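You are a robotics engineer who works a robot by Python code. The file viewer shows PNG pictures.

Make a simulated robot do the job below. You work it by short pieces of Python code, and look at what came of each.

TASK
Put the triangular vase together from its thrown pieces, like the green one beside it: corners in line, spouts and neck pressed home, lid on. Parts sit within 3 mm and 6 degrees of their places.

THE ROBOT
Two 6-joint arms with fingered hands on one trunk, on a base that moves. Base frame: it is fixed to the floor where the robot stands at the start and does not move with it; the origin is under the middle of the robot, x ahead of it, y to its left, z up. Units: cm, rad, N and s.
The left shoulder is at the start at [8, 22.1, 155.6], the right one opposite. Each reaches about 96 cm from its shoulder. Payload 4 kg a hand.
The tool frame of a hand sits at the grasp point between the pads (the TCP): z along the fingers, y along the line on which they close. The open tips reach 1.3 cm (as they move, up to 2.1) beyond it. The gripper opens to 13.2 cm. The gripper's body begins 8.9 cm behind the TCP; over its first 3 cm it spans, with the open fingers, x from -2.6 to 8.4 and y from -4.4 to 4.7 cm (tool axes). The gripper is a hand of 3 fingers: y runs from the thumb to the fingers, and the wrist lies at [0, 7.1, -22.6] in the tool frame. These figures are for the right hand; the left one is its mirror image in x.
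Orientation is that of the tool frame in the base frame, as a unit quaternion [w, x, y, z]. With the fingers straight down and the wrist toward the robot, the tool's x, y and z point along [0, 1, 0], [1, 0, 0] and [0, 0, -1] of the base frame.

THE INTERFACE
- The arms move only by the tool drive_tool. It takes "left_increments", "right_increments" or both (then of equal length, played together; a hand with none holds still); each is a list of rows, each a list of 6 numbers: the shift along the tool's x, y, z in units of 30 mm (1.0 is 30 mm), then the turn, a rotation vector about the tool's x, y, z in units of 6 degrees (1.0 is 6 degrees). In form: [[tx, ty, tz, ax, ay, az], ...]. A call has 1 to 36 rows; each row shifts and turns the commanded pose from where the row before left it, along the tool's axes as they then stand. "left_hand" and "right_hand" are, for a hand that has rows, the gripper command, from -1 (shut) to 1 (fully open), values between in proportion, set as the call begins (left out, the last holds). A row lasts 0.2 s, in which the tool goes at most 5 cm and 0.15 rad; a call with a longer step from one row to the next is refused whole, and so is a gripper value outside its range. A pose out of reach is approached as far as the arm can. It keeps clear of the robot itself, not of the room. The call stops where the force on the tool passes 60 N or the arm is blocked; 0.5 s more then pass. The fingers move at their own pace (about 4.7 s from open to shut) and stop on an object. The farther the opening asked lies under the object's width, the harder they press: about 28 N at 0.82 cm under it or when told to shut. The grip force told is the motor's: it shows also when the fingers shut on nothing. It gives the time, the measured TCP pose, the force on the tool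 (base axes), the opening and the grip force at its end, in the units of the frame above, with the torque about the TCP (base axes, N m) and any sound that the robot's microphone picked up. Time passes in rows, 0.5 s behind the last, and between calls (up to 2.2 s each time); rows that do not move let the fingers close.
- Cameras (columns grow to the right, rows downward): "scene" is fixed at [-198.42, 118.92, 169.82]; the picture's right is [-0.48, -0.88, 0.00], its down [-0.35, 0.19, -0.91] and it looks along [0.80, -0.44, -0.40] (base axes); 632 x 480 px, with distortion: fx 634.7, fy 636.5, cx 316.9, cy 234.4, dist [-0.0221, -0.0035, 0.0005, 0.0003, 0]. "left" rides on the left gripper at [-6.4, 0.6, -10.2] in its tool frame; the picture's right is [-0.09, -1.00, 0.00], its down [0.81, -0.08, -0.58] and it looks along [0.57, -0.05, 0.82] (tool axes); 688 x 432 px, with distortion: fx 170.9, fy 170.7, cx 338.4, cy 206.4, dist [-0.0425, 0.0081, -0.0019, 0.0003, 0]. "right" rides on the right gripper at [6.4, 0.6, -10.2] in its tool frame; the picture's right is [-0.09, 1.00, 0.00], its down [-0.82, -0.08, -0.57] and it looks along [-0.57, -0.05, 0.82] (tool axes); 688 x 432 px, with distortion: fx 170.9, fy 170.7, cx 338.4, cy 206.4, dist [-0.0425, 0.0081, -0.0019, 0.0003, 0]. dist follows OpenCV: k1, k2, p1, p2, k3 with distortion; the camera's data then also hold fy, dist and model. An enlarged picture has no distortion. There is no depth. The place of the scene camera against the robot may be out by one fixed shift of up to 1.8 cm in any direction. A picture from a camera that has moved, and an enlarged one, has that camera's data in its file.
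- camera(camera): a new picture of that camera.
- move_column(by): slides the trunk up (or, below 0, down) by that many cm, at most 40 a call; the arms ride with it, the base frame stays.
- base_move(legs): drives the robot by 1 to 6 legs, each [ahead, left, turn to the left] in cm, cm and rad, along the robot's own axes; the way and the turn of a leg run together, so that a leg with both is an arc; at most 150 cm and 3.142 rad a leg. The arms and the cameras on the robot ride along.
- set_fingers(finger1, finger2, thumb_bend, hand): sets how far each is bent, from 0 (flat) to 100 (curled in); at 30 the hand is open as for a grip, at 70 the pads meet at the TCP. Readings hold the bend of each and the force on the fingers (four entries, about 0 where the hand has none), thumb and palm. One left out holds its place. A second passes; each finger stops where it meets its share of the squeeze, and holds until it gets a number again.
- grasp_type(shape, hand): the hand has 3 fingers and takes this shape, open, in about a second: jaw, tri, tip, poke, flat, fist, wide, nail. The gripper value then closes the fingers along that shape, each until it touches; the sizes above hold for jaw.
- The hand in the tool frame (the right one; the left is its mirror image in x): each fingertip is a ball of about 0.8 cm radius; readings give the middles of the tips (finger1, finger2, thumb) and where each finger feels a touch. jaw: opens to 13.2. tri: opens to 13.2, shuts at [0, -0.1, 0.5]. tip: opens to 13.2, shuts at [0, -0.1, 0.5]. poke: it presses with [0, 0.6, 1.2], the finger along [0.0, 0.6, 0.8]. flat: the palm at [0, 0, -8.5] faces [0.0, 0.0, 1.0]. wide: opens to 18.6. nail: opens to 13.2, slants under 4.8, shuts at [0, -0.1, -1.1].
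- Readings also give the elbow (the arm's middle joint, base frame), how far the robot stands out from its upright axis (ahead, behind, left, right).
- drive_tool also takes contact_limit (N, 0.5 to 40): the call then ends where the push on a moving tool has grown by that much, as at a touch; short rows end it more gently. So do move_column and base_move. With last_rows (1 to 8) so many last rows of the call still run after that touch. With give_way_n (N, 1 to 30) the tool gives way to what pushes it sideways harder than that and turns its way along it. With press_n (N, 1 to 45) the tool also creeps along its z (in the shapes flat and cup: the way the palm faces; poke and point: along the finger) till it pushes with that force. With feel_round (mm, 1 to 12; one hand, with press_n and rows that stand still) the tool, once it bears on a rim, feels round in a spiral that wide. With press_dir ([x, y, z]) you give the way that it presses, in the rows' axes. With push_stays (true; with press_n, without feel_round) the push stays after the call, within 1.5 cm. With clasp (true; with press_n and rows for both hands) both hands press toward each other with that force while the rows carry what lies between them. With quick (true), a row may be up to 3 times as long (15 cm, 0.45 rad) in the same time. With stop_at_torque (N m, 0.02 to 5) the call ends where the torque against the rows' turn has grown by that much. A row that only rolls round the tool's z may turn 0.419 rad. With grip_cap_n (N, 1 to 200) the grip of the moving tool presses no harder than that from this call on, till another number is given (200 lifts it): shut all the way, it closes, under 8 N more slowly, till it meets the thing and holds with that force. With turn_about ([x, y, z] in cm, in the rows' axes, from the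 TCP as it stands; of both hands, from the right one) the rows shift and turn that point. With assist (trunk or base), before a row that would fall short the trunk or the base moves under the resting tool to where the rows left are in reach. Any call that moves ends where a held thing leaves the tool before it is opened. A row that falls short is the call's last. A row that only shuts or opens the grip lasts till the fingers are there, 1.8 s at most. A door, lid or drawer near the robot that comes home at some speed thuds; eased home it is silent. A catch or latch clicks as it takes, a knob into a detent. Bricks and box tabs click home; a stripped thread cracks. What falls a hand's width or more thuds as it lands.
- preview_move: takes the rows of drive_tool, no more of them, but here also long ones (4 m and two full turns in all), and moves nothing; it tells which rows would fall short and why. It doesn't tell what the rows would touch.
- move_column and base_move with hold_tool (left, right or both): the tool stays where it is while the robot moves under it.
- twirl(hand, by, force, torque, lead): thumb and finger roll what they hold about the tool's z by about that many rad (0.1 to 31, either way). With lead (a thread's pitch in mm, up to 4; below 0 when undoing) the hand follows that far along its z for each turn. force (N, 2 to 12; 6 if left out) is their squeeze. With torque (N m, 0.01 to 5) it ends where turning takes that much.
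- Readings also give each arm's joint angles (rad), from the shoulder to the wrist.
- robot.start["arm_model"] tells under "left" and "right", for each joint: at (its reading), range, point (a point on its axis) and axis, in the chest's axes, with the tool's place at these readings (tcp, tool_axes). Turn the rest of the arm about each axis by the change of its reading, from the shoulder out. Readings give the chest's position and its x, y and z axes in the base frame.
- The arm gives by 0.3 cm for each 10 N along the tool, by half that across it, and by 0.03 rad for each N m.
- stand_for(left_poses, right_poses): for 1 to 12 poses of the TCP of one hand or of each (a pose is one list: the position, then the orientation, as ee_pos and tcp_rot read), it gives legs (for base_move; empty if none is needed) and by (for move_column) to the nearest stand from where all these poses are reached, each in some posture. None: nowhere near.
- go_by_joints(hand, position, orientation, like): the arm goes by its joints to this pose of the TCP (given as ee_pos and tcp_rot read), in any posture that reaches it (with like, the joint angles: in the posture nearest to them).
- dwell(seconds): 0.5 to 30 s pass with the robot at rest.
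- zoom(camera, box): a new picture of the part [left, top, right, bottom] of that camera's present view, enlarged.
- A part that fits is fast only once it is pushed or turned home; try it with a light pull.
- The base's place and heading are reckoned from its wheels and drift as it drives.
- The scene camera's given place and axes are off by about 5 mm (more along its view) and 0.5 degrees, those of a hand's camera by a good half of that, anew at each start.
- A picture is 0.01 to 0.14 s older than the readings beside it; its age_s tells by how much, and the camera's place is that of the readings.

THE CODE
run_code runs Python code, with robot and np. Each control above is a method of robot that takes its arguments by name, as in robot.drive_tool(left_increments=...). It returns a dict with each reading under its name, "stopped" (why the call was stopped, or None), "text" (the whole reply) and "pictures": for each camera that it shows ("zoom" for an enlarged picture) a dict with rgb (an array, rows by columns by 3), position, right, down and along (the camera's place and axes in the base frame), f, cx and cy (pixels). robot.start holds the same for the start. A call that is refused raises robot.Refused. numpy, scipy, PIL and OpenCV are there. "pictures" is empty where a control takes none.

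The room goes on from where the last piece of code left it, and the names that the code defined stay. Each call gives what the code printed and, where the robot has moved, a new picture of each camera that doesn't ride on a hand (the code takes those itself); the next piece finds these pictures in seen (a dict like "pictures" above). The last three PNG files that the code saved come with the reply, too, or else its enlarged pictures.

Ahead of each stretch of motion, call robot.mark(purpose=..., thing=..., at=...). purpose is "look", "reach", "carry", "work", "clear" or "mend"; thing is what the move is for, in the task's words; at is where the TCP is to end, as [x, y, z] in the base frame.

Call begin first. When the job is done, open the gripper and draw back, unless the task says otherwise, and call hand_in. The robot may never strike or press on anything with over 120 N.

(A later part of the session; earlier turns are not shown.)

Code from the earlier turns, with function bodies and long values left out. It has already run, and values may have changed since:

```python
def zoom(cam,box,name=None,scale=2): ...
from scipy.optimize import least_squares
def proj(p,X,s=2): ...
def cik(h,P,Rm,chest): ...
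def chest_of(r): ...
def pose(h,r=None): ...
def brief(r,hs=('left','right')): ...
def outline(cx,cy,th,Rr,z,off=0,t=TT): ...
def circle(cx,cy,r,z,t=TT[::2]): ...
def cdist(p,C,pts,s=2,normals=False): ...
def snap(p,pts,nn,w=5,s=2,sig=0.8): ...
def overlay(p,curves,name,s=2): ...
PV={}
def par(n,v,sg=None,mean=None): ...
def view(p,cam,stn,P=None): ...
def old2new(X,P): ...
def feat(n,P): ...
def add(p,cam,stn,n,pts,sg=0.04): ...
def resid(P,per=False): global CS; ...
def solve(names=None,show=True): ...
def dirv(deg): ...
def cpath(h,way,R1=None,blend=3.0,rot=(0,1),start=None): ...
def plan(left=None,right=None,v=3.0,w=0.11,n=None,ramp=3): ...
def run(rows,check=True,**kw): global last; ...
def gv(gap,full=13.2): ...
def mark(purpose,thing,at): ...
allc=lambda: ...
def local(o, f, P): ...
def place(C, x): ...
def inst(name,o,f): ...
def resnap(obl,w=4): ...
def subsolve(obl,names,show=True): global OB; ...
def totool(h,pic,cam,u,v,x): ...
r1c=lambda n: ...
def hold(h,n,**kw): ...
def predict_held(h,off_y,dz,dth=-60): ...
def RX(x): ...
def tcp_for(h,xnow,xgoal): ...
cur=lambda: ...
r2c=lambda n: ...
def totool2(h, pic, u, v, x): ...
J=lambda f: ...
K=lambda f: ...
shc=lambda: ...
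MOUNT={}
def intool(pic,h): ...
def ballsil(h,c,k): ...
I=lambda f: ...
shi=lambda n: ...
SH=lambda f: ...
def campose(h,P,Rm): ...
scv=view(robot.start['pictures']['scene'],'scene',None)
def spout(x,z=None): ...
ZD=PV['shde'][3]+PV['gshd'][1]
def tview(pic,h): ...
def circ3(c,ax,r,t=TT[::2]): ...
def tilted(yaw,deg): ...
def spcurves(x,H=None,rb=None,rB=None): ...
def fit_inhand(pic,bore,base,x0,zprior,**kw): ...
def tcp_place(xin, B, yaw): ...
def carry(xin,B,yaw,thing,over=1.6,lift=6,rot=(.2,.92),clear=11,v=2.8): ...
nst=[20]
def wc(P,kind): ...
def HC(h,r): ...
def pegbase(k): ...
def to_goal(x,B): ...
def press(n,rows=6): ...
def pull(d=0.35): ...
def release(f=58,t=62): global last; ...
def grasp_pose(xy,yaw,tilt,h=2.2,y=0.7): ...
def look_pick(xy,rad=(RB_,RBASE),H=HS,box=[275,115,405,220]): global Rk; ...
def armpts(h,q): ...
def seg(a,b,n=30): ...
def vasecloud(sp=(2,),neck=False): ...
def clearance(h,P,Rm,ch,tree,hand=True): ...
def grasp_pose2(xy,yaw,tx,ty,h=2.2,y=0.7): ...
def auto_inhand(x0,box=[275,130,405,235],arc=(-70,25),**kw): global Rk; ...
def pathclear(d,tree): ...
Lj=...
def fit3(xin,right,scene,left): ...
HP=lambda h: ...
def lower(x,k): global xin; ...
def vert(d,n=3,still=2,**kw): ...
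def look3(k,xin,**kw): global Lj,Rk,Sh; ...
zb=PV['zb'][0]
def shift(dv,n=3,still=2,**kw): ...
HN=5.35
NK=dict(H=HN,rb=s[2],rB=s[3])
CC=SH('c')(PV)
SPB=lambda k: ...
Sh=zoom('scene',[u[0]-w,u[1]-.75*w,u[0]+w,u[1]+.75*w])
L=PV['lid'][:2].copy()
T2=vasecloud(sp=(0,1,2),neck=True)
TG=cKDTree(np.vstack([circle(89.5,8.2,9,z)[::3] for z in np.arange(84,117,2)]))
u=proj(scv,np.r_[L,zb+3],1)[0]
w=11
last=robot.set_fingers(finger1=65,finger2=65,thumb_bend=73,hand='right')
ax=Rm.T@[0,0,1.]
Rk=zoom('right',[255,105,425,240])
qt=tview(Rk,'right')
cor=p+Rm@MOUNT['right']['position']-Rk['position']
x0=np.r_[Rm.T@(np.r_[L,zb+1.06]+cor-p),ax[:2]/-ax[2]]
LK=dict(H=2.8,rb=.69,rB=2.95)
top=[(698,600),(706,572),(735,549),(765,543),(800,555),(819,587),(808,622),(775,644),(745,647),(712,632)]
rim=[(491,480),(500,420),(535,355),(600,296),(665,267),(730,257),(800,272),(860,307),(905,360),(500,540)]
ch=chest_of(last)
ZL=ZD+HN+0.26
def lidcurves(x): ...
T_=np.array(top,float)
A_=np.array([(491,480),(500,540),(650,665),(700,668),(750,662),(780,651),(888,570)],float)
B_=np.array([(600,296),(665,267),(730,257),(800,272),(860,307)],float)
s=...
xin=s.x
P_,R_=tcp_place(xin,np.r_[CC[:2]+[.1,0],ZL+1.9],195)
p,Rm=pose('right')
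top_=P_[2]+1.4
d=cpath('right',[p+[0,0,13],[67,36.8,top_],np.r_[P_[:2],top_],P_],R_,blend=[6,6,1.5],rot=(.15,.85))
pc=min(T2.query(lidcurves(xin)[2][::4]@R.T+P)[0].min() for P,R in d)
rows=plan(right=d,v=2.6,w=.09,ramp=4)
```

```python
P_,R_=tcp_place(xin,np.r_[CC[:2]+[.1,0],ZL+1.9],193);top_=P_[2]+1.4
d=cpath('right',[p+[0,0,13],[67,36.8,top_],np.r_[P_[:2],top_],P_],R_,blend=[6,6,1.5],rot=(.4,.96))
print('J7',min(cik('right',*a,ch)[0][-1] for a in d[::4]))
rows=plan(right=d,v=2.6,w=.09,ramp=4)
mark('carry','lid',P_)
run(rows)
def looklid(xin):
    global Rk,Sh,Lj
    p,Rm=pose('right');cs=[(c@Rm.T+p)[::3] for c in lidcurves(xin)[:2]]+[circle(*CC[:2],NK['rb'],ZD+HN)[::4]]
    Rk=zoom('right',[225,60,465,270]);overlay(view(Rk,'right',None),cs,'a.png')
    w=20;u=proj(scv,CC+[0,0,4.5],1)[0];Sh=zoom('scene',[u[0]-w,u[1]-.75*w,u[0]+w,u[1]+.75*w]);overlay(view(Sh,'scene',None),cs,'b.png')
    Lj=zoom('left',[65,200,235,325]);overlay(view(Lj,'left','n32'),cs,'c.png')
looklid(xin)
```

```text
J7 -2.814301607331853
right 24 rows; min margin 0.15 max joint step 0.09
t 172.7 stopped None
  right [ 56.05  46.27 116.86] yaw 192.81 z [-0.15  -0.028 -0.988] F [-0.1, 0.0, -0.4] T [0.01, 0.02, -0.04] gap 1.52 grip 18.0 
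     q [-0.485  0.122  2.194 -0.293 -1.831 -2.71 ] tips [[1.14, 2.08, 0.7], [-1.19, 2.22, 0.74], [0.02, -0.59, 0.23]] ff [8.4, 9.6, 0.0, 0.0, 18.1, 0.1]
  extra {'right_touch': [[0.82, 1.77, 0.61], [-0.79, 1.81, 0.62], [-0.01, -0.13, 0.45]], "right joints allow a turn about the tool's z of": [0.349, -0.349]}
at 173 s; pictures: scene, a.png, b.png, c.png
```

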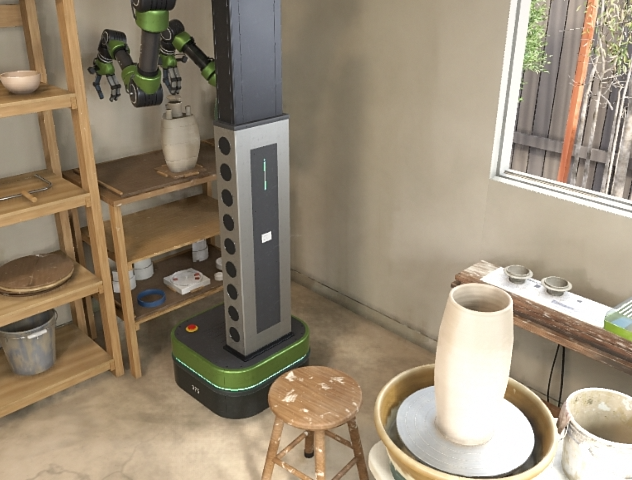

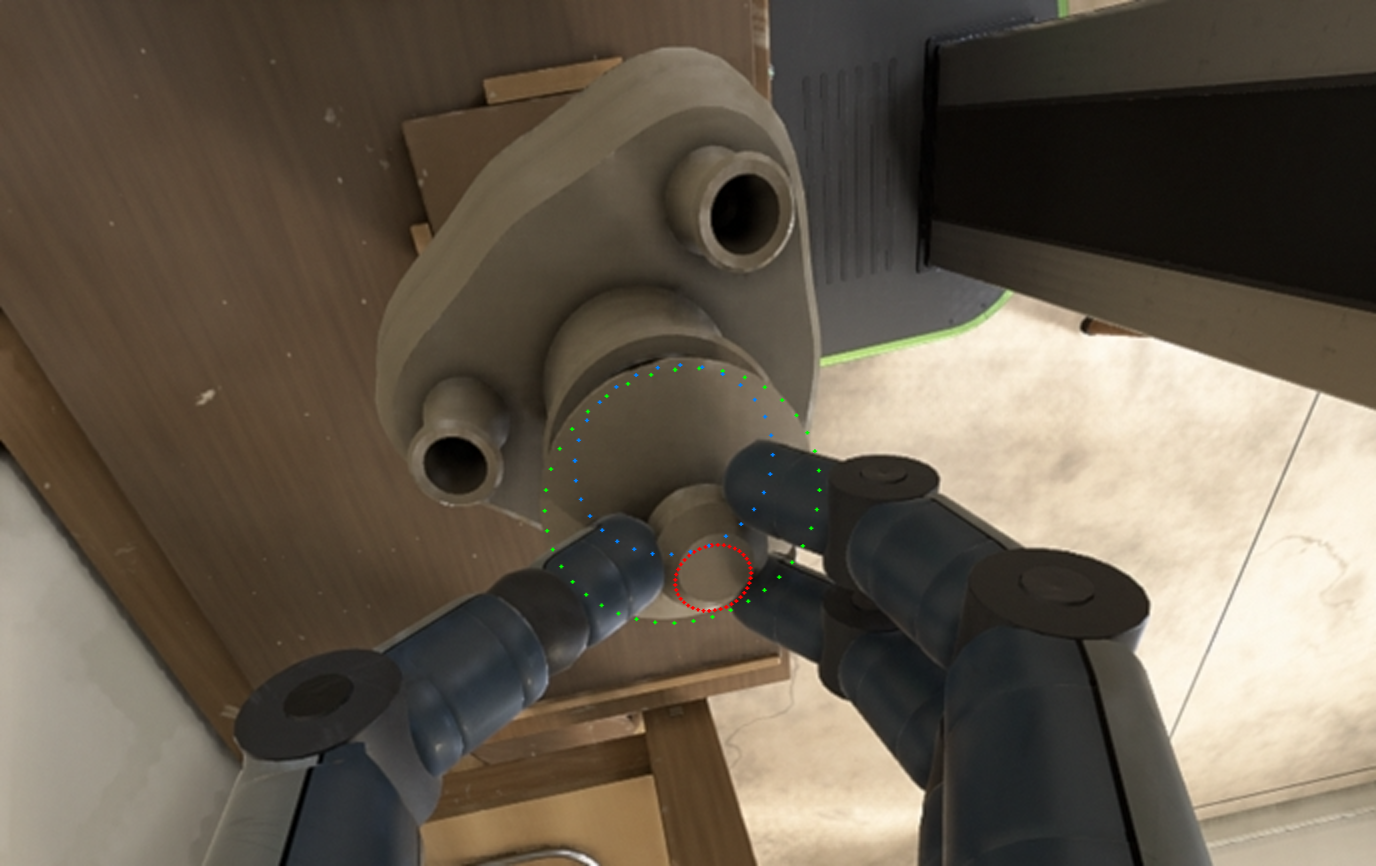

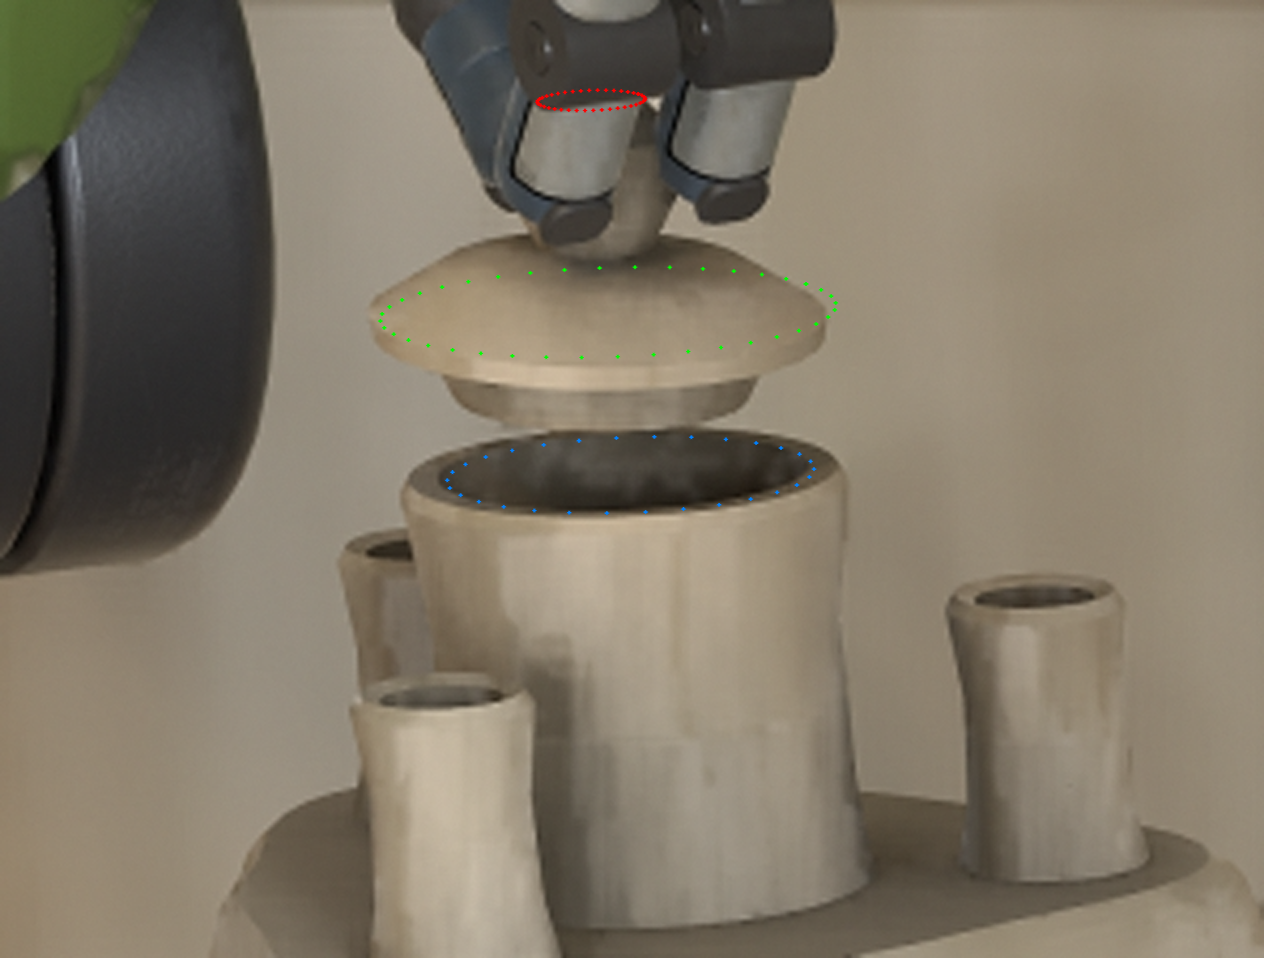

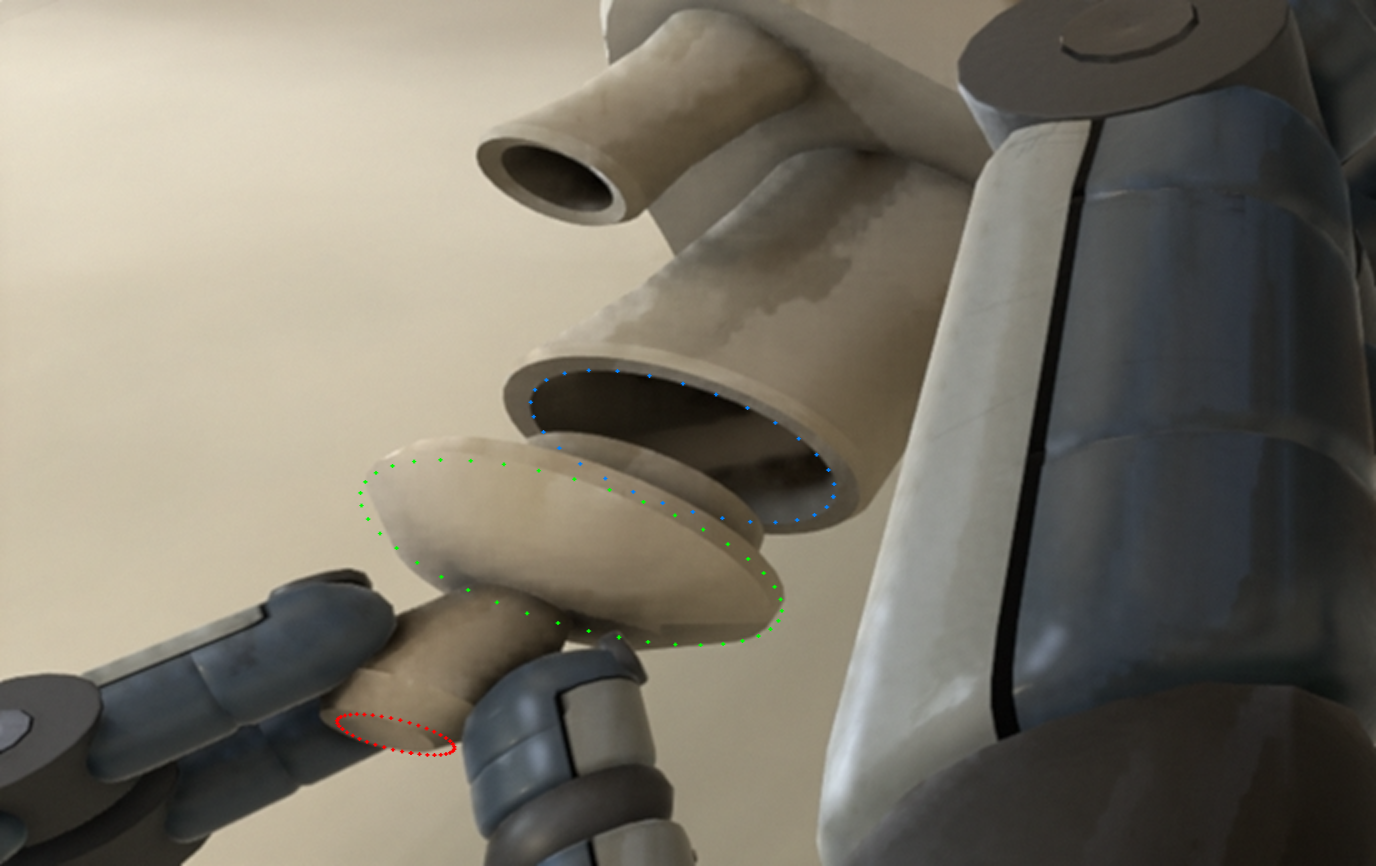

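```python
MOUTH=lambda P: circle(*CC[:2],NK['rb'],ZD+HN)
LT=HC(2.76,.69);LU=HC(0,2.93);LD=HC(-.26,2.93)
x,sr=fit3(xin,
 right=[(LT,[(679,578),(690,553),(717,542),(742,550),(753,572),(742,598),(712,608),(688,600)]),
        (LD,[(600,386),(640,365),(690,356),(740,366),(780,393)]),(LU,[(542,490),(545,530),(650,617),(680,618),(700,615)]),
        (SPB(1),[(745,174),(720,187),(711,215),(720,243),(745,254),(770,240),(780,212),(770,184)]),
        (SPB(2),[(455,437),(432,445),(424,465),(433,486),(458,495),(480,486),(488,466),(479,446)]),
        (SH('top'),[(710,106),(650,124),(560,190),(480,273),(400,355),(386,400),(760,128),(797,200),(812,320)])],
 scene=[(MOUTH,[(438,479),(470,456),(540,441),(640,434),(740,439),(795,452),(812,466),(780,487),(700,504),(600,511),(520,508),(460,496)]),
        (SPB(1),[(974,598),(1035,586),(1094,594),(1035,607)]),
        (LD,[(380,346),(420,368),(500,384),(600,388),(700,383),(780,367),(820,345)]),
        (LU,[(370,316),(826,312),(450,357),(520,366),(600,368),(700,362),(780,346)]),(HP(-.1),(599,322))],
 left=[(MOUTH,[(529,402),(545,378),(600,370),(680,381),(760,410),(820,460),(837,495),(820,518),(780,523)]),
       (SPB(0),[(502,158),(515,146),(555,150),(598,178),(612,202),(592,212),(545,201),(512,177)]),
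       (LD,[(400,446),(450,436),(520,442),(600,463),(680,498),(740,537),(778,576)]),
       (LU,[(366,480),(780,615),(750,638),(700,645)])])
print('lid - seat',x[:3]-np.r_[CC[:2],ZL],'tilt',np.degrees(x[3:]))
overlay(view(Sh,'scene','n%d'%(nst[0]+2)),[LU(PV)[::3],LD(PV)[::3],MOUTH(PV)[::4]],'b.png')
overlay(view(Lj,'left','n%d'%(nst[0]+1)),[LU(PV)[::3],LD(PV)[::3],MOUTH(PV)[::4],LT(PV)[::4]],'c.png')
```

```text
held [54.9084, 46.1339, 114.4065, -0.0475, 0.0033] +- [0.013 0.011 0.011 0.004 0.004]
n34 [0.0022, 0.0038, -0.0026, 0.1339, 0.2064, 0.1212] +- [0.002 0.002 0.001 0.038 0.034 0.021]
n35 [0.0005, -0.001, -0.0018, -0.1365, -0.0888, 0.0868] +- [0.003 0.003 0.003 0.1   0.093 0.096]
n36 [-0.0, 0.0, -0.0, 0.0679, 0.0181, 0.0076] +- [0.    0.    0.    0.025 0.021 0.095]
rms [0.057, 0.025, 0.008, 0.021, 0.023, 0.096, 0.021, 0.026, 0.051, 0.032, 0.027, 0.037, 0.017, 0.016, 0.094]
vs kinematic [-0.118  0.088  0.007 -0.049  0.006]
lid - seat [0.026 0.161 1.868] tilt [-2.72   0.189]
at 173 s; pictures: b.png, c.png
```

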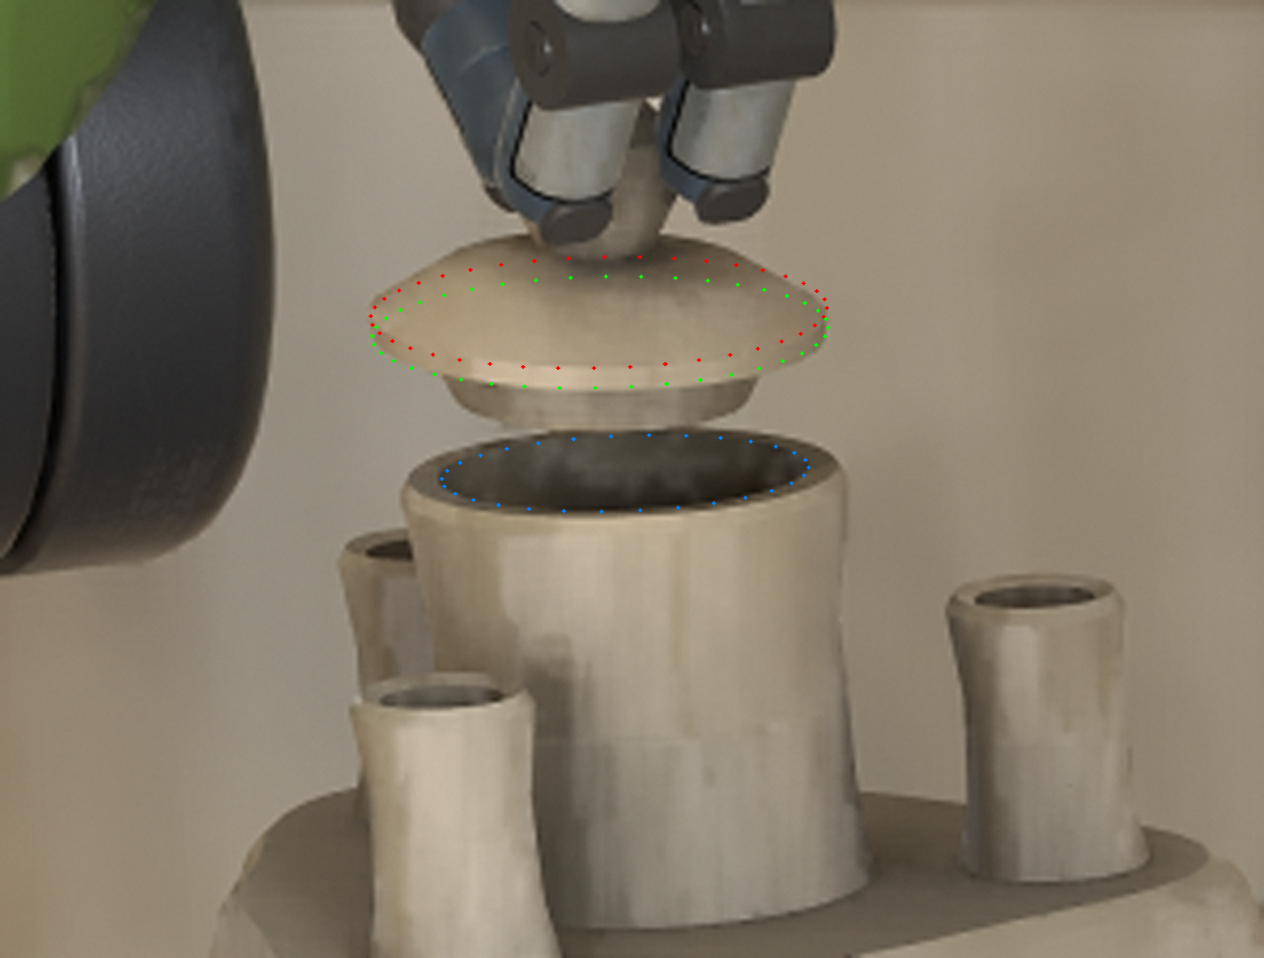

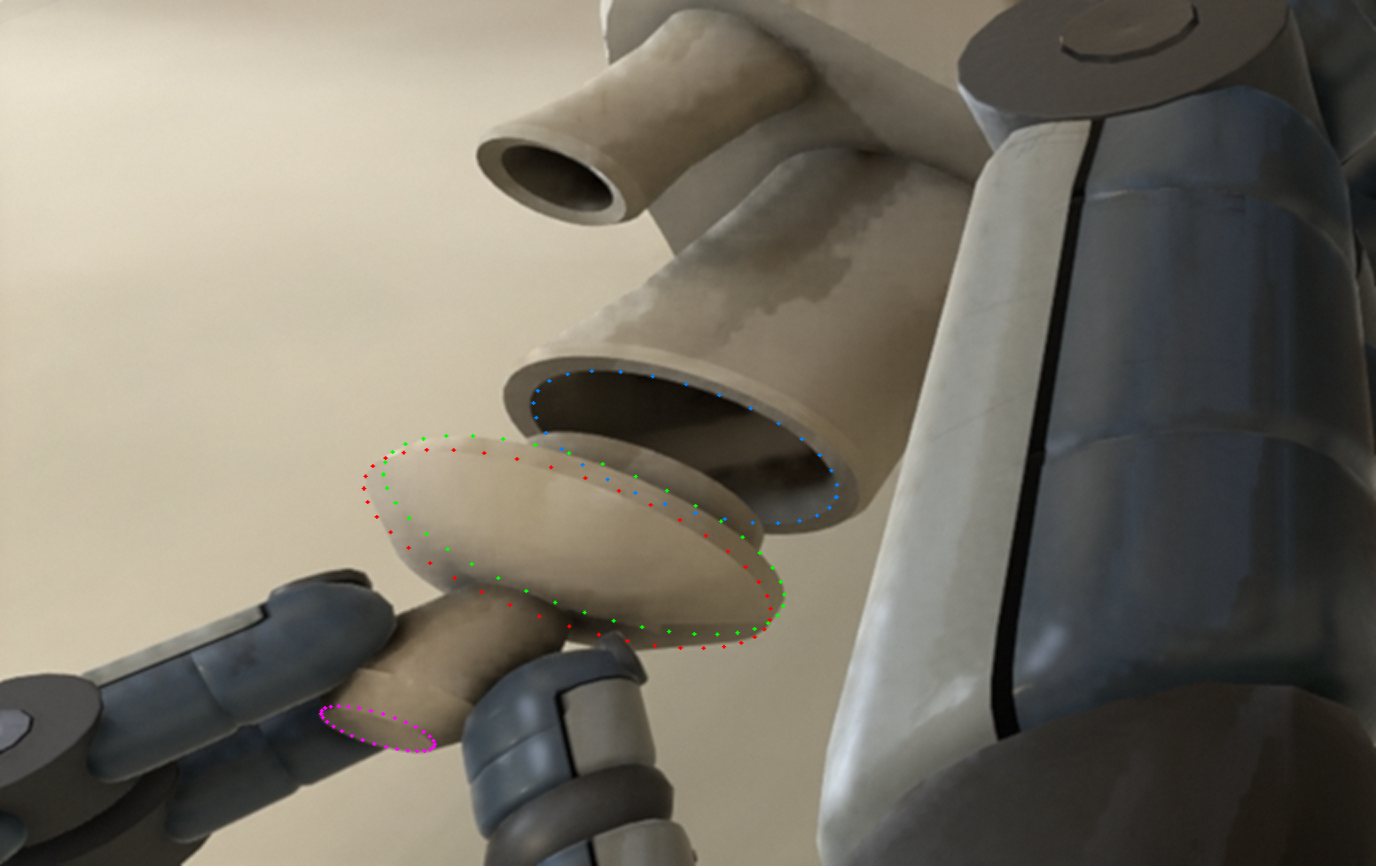

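```python
P_,R_=to_goal(x,np.r_[CC[:2],ZL+1.0]);p,Rm=pose('right');ax=Rm.T@np.array([x[3],x[4],1.]);xin=np.r_[Rm.T@(x[:3]-p),ax[:2]/-ax[2]]
mark('carry','lid',P_-[0,0,1.0])
run(plan(right=cpath('right',[P_,P_+[0,0,-1.05]],R_,rot=(0,.45),blend=.2),n=8,ramp=1),contact_limit=4);zseat=P_[2]-1.0;print('above seat',last['right_ee_pos'][2]-zseat)
looklid(xin)
```

```text
right 8 rows; min margin 0.17 max joint step 0.01
t 175.2 stopped stopped in row 8 (right hand): the force on the tool changed by as much as was asked; the commanded pose now lies on the row's line, as far along as the tool got
  right [ 56.13  46.09 115.07] yaw 192.98 z [-0.198 -0.031 -0.98 ] F [-0.5, 0.0, 0.8] T [0.0, 0.0, 0.01] gap 1.52 grip 18.0 
     q [-0.459  0.113  2.147 -0.248 -1.812 -2.702] tips [[1.14, 2.08, 0.7], [-1.19, 2.22, 0.74], [-0.03, -0.51, 0.2]] ff [8.9, 9.6, 0.0, 0.0, 18.3, 0.0]
  extra {'right_touch': [[0.74, 1.81, 0.62], [-0.78, 1.8, 0.62], [0.0, -0.02, 0.43]], "right joints allow a turn about the tool's z of": [0.524, -0.349], 'stopped in row 8 (right hand)': "the force on the tool changed by as much as was asked; the commanded pose now lies on the row's line, as far along as the tool got"}
above seat 0.1340889472050577
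at 175 s; pictures: scene, a.png, b.png, c.png
```

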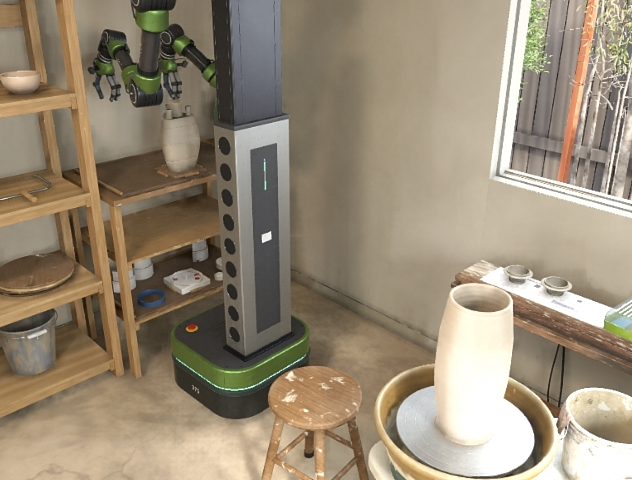

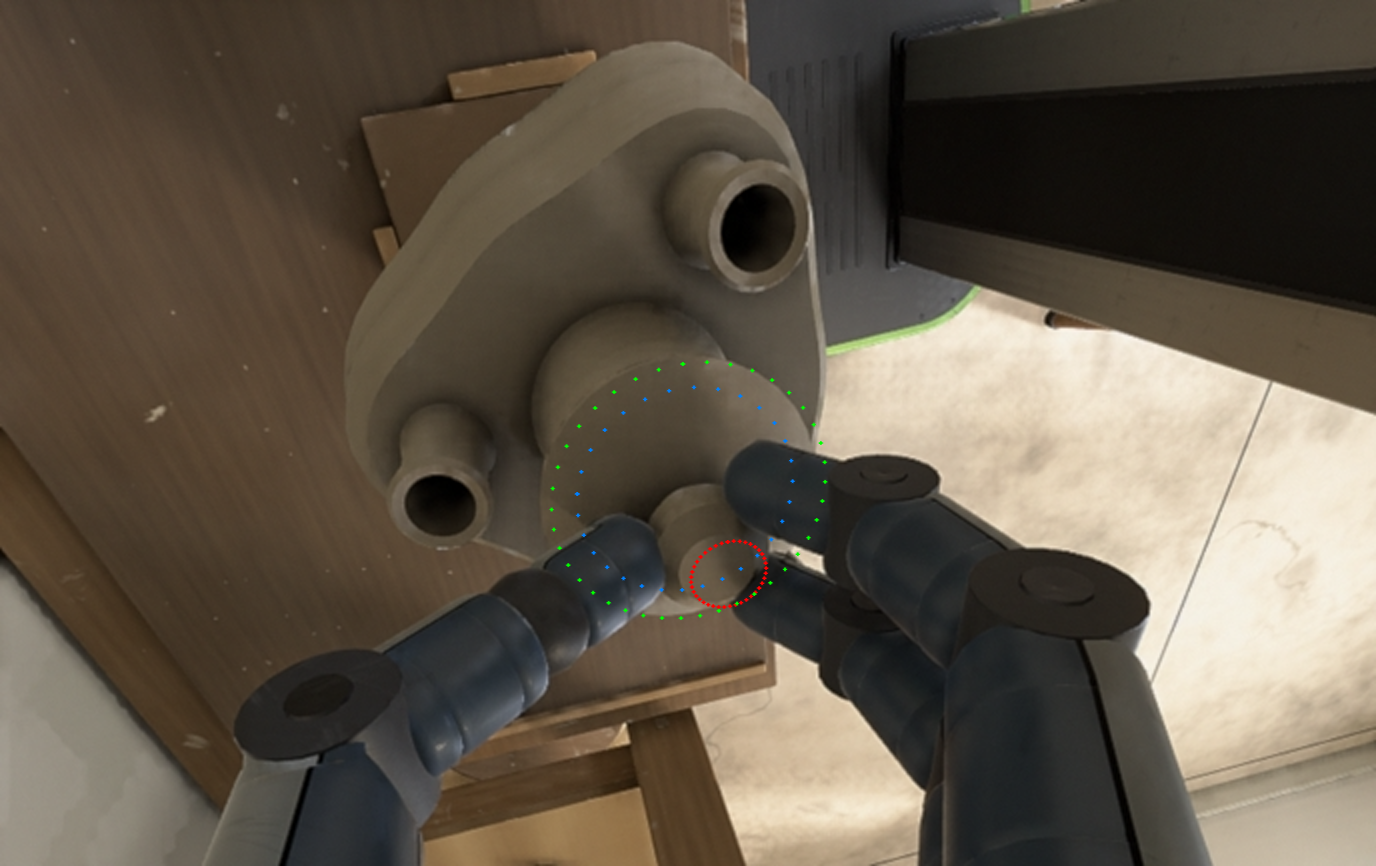

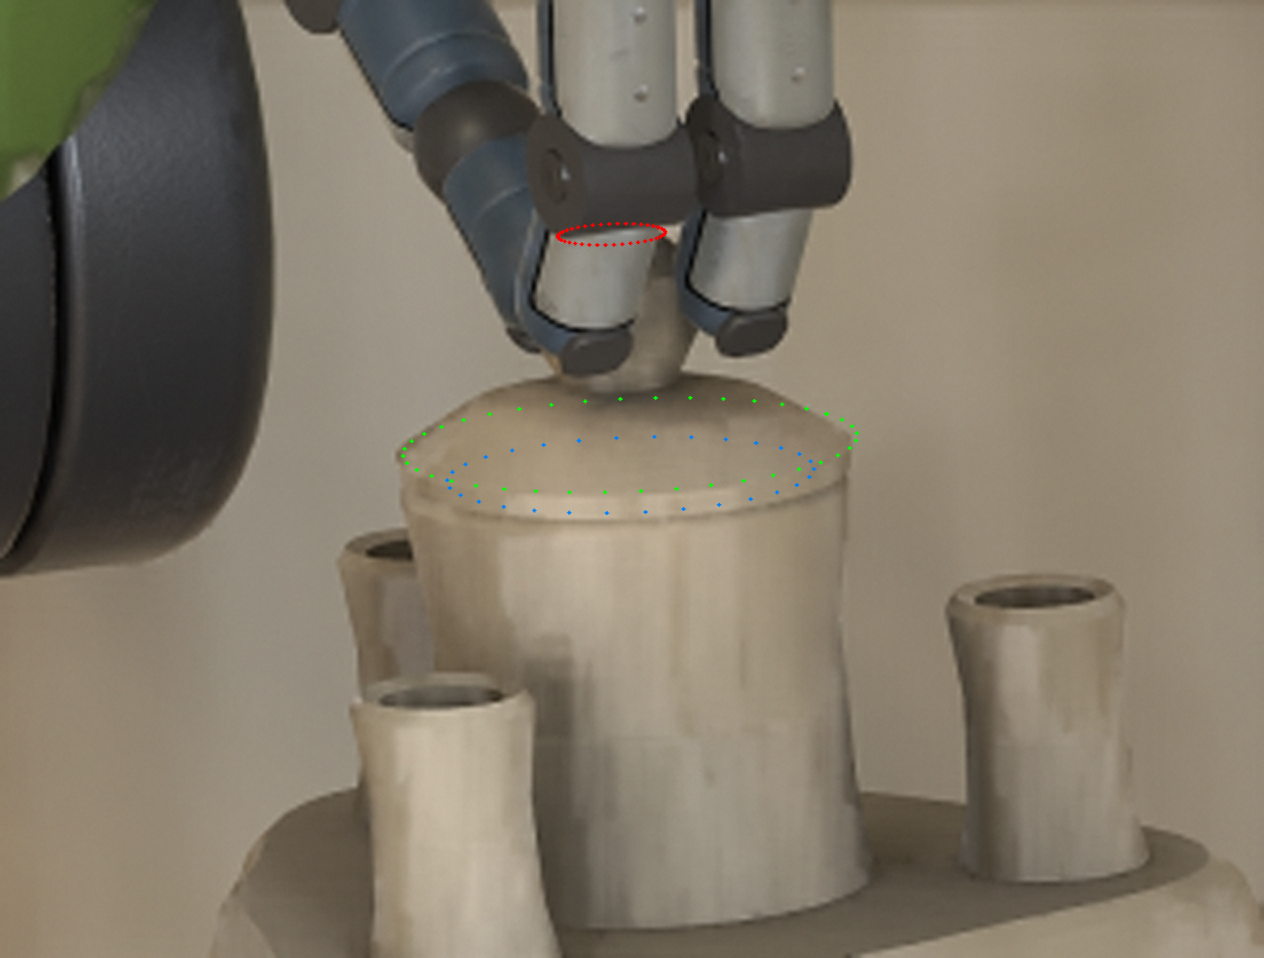

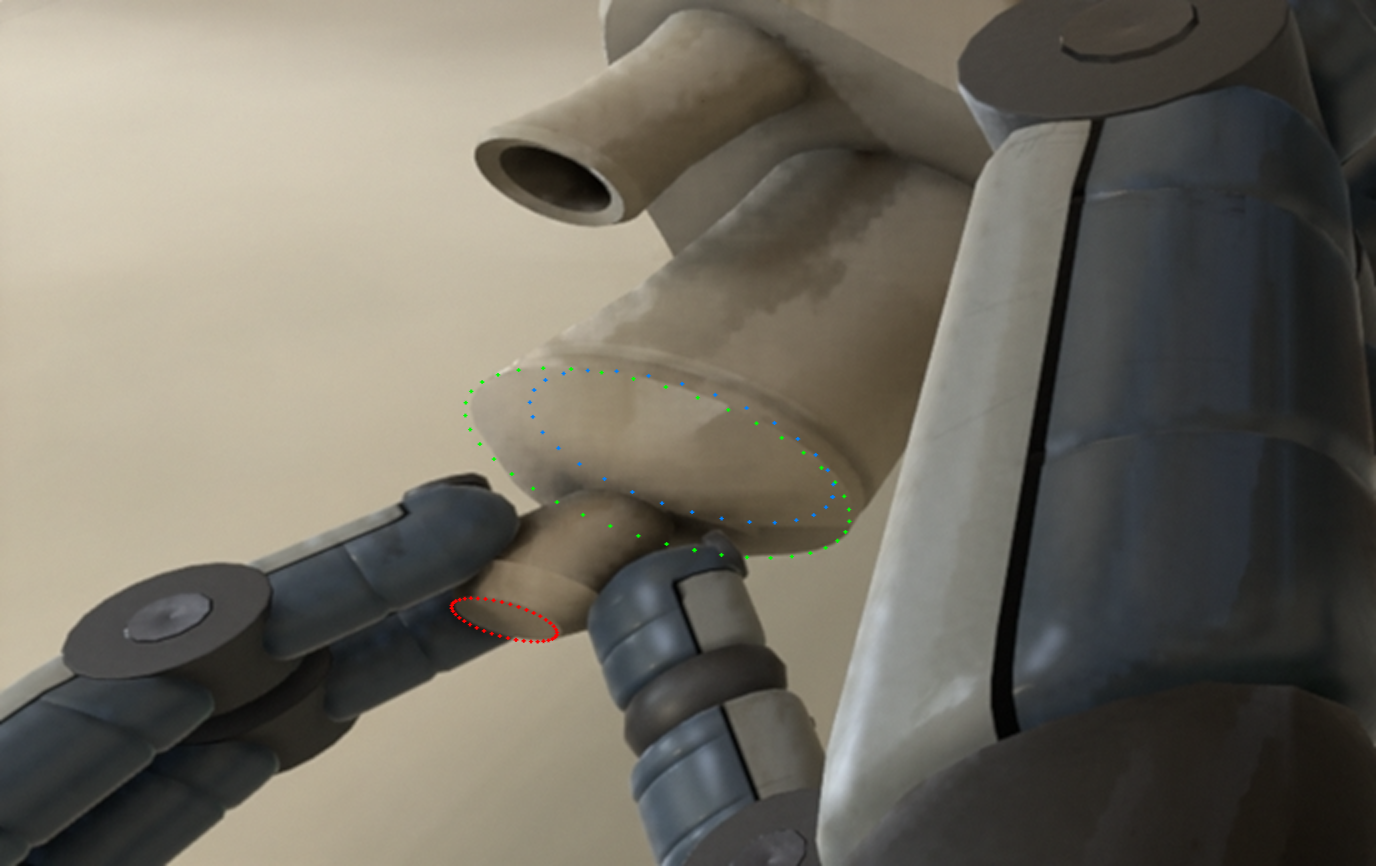

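```python
p,Rm=pose('right');mark('work','lid',p+[0,0,-.1])
_=shift([0,0,-0.38]);print('above seat',last['right_ee_pos'][2]-zseat)
w=14;u=proj(scv,CC+[0,0,5],1)[0];_=zoom('scene',[u[0]-w,u[1]-.75*w,u[0]+w,u[1]+.75*w],'b.png')
```

```text
t 176.8 stopped None
  right [ 56.16  46.1  115.05] yaw 193.00 z [-0.197 -0.026 -0.98 ] F [-0.2, -0.9, 8.3] T [0.02, 0.05, 0.0] gap 1.52 grip 17.4 
     q [-0.457  0.115  2.143 -0.246 -1.806 -2.702] tips [[1.24, 2.06, 0.6], [-1.19, 2.22, 0.74], [0.01, -0.7, 0.33]] ff [10.4, 8.2, 0.0, 0.0, 16.2, 0.0]
  extra {'left_mean force': [-0.04, 0.02, 0.13], 'right_mean force': [-0.97, -0.81, 7.68], 'right_touch': [[0.84, 1.74, 0.63], [-0.79, 1.77, 0.56], [0.0, -0.08, 0.57]], "right joints allow a turn about the tool's z of": [0.524, -0.349]}
above seat 0.11408894720506169
at 177 s; pictures: scene, b.png
```

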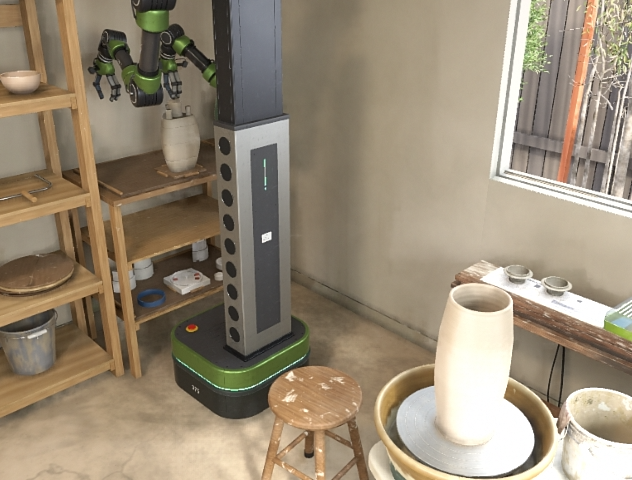

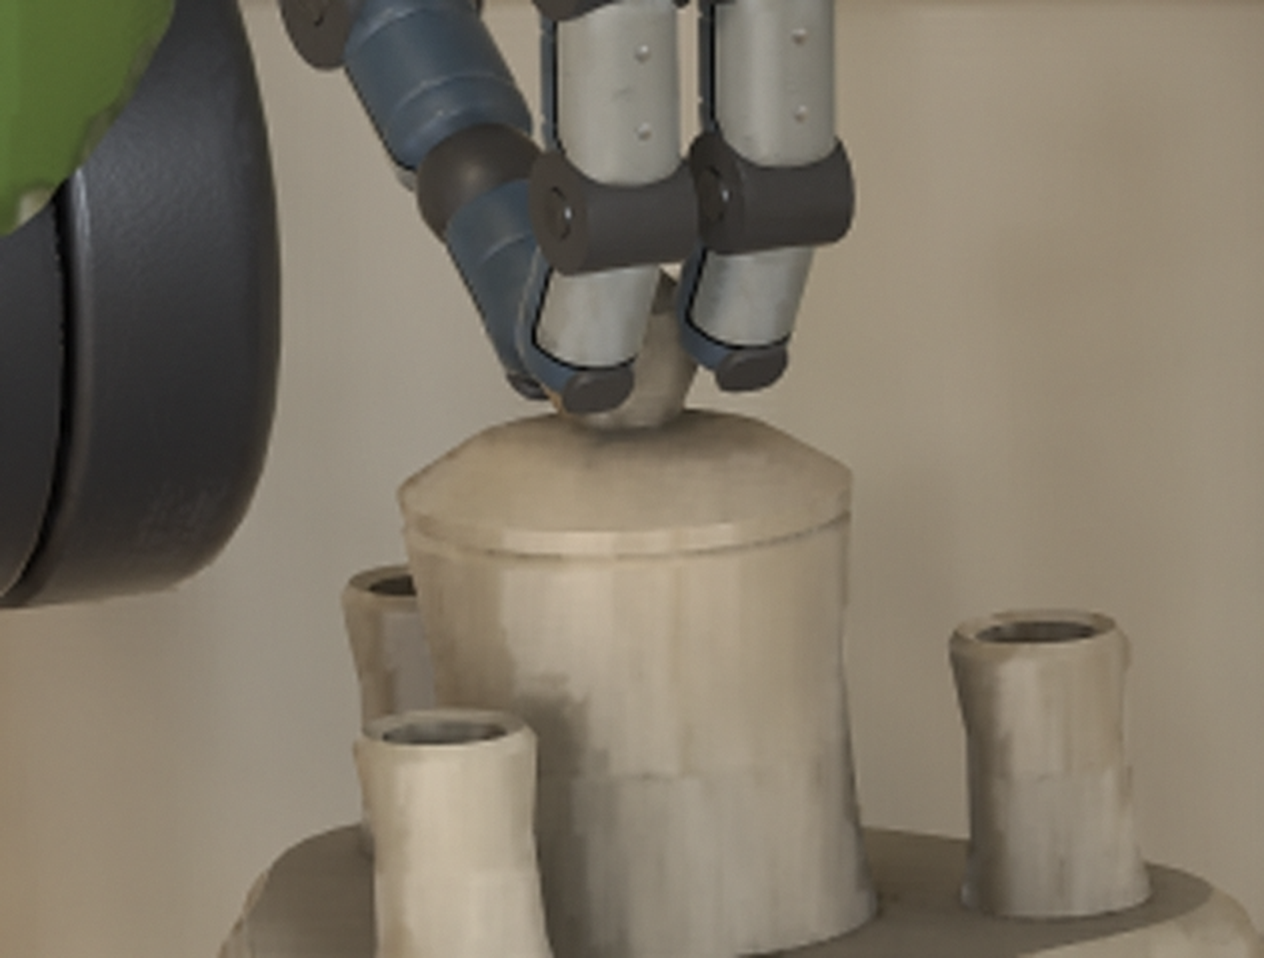

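```python
p,Rm=pose('right');mark('clear','lid',p+[0,0,4])
_=shift([0,0,0.34],n=2,still=0)
print(release(54,56))
looklid(xin)
```

```text
t 177.5 stopped None
  right [ 56.32  46.13 115.02] yaw 193.00 z [-0.197 -0.026 -0.98 ] F [0.2, -1.3, 2.7] T [0.07, 0.01, 0.01] gap 1.52 grip 16.4 
     q [-0.457  0.115  2.145 -0.246 -1.808 -2.702] tips [[1.16, 2.23, 0.61], [-1.2, 2.39, 0.68], [-0.06, -0.61, 0.38]] ff [10.0, 7.6, 0.0, 0.1, 15.4, 0.1]
  extra {'right_touch': [[0.89, 1.81, 0.61], [-0.69, 1.87, 0.57], [-0.02, 0.02, 0.46]], "right joints allow a turn about the tool's z of": [0.524, -0.349]}
t 178.5 stopped None
  right [ 56.24  46.16 114.94] yaw 193.00 z [-0.198 -0.028 -0.98 ] F [0.6, 0.7, -0.4] T [-0.02, -0.01, 0.0] gap 5.18 grip 0.0 
     q [-0.457  0.113  2.145 -0.246 -1.808 -2.702] tips [[1.16, 3.53, 0.44], [-1.13, 3.51, 0.59], [0.03, -3.12, 0.38]] ff [0.0, 0.2, 0.0, 0.0, 0.0, 0.0]
  extra {'left_mean force': [0.15, 0.19, -0.12], 'right_mean force': [0.18, -0.15, 0.43]}
True
at 179 s; pictures: scene, a.png, b.png, c.png
```

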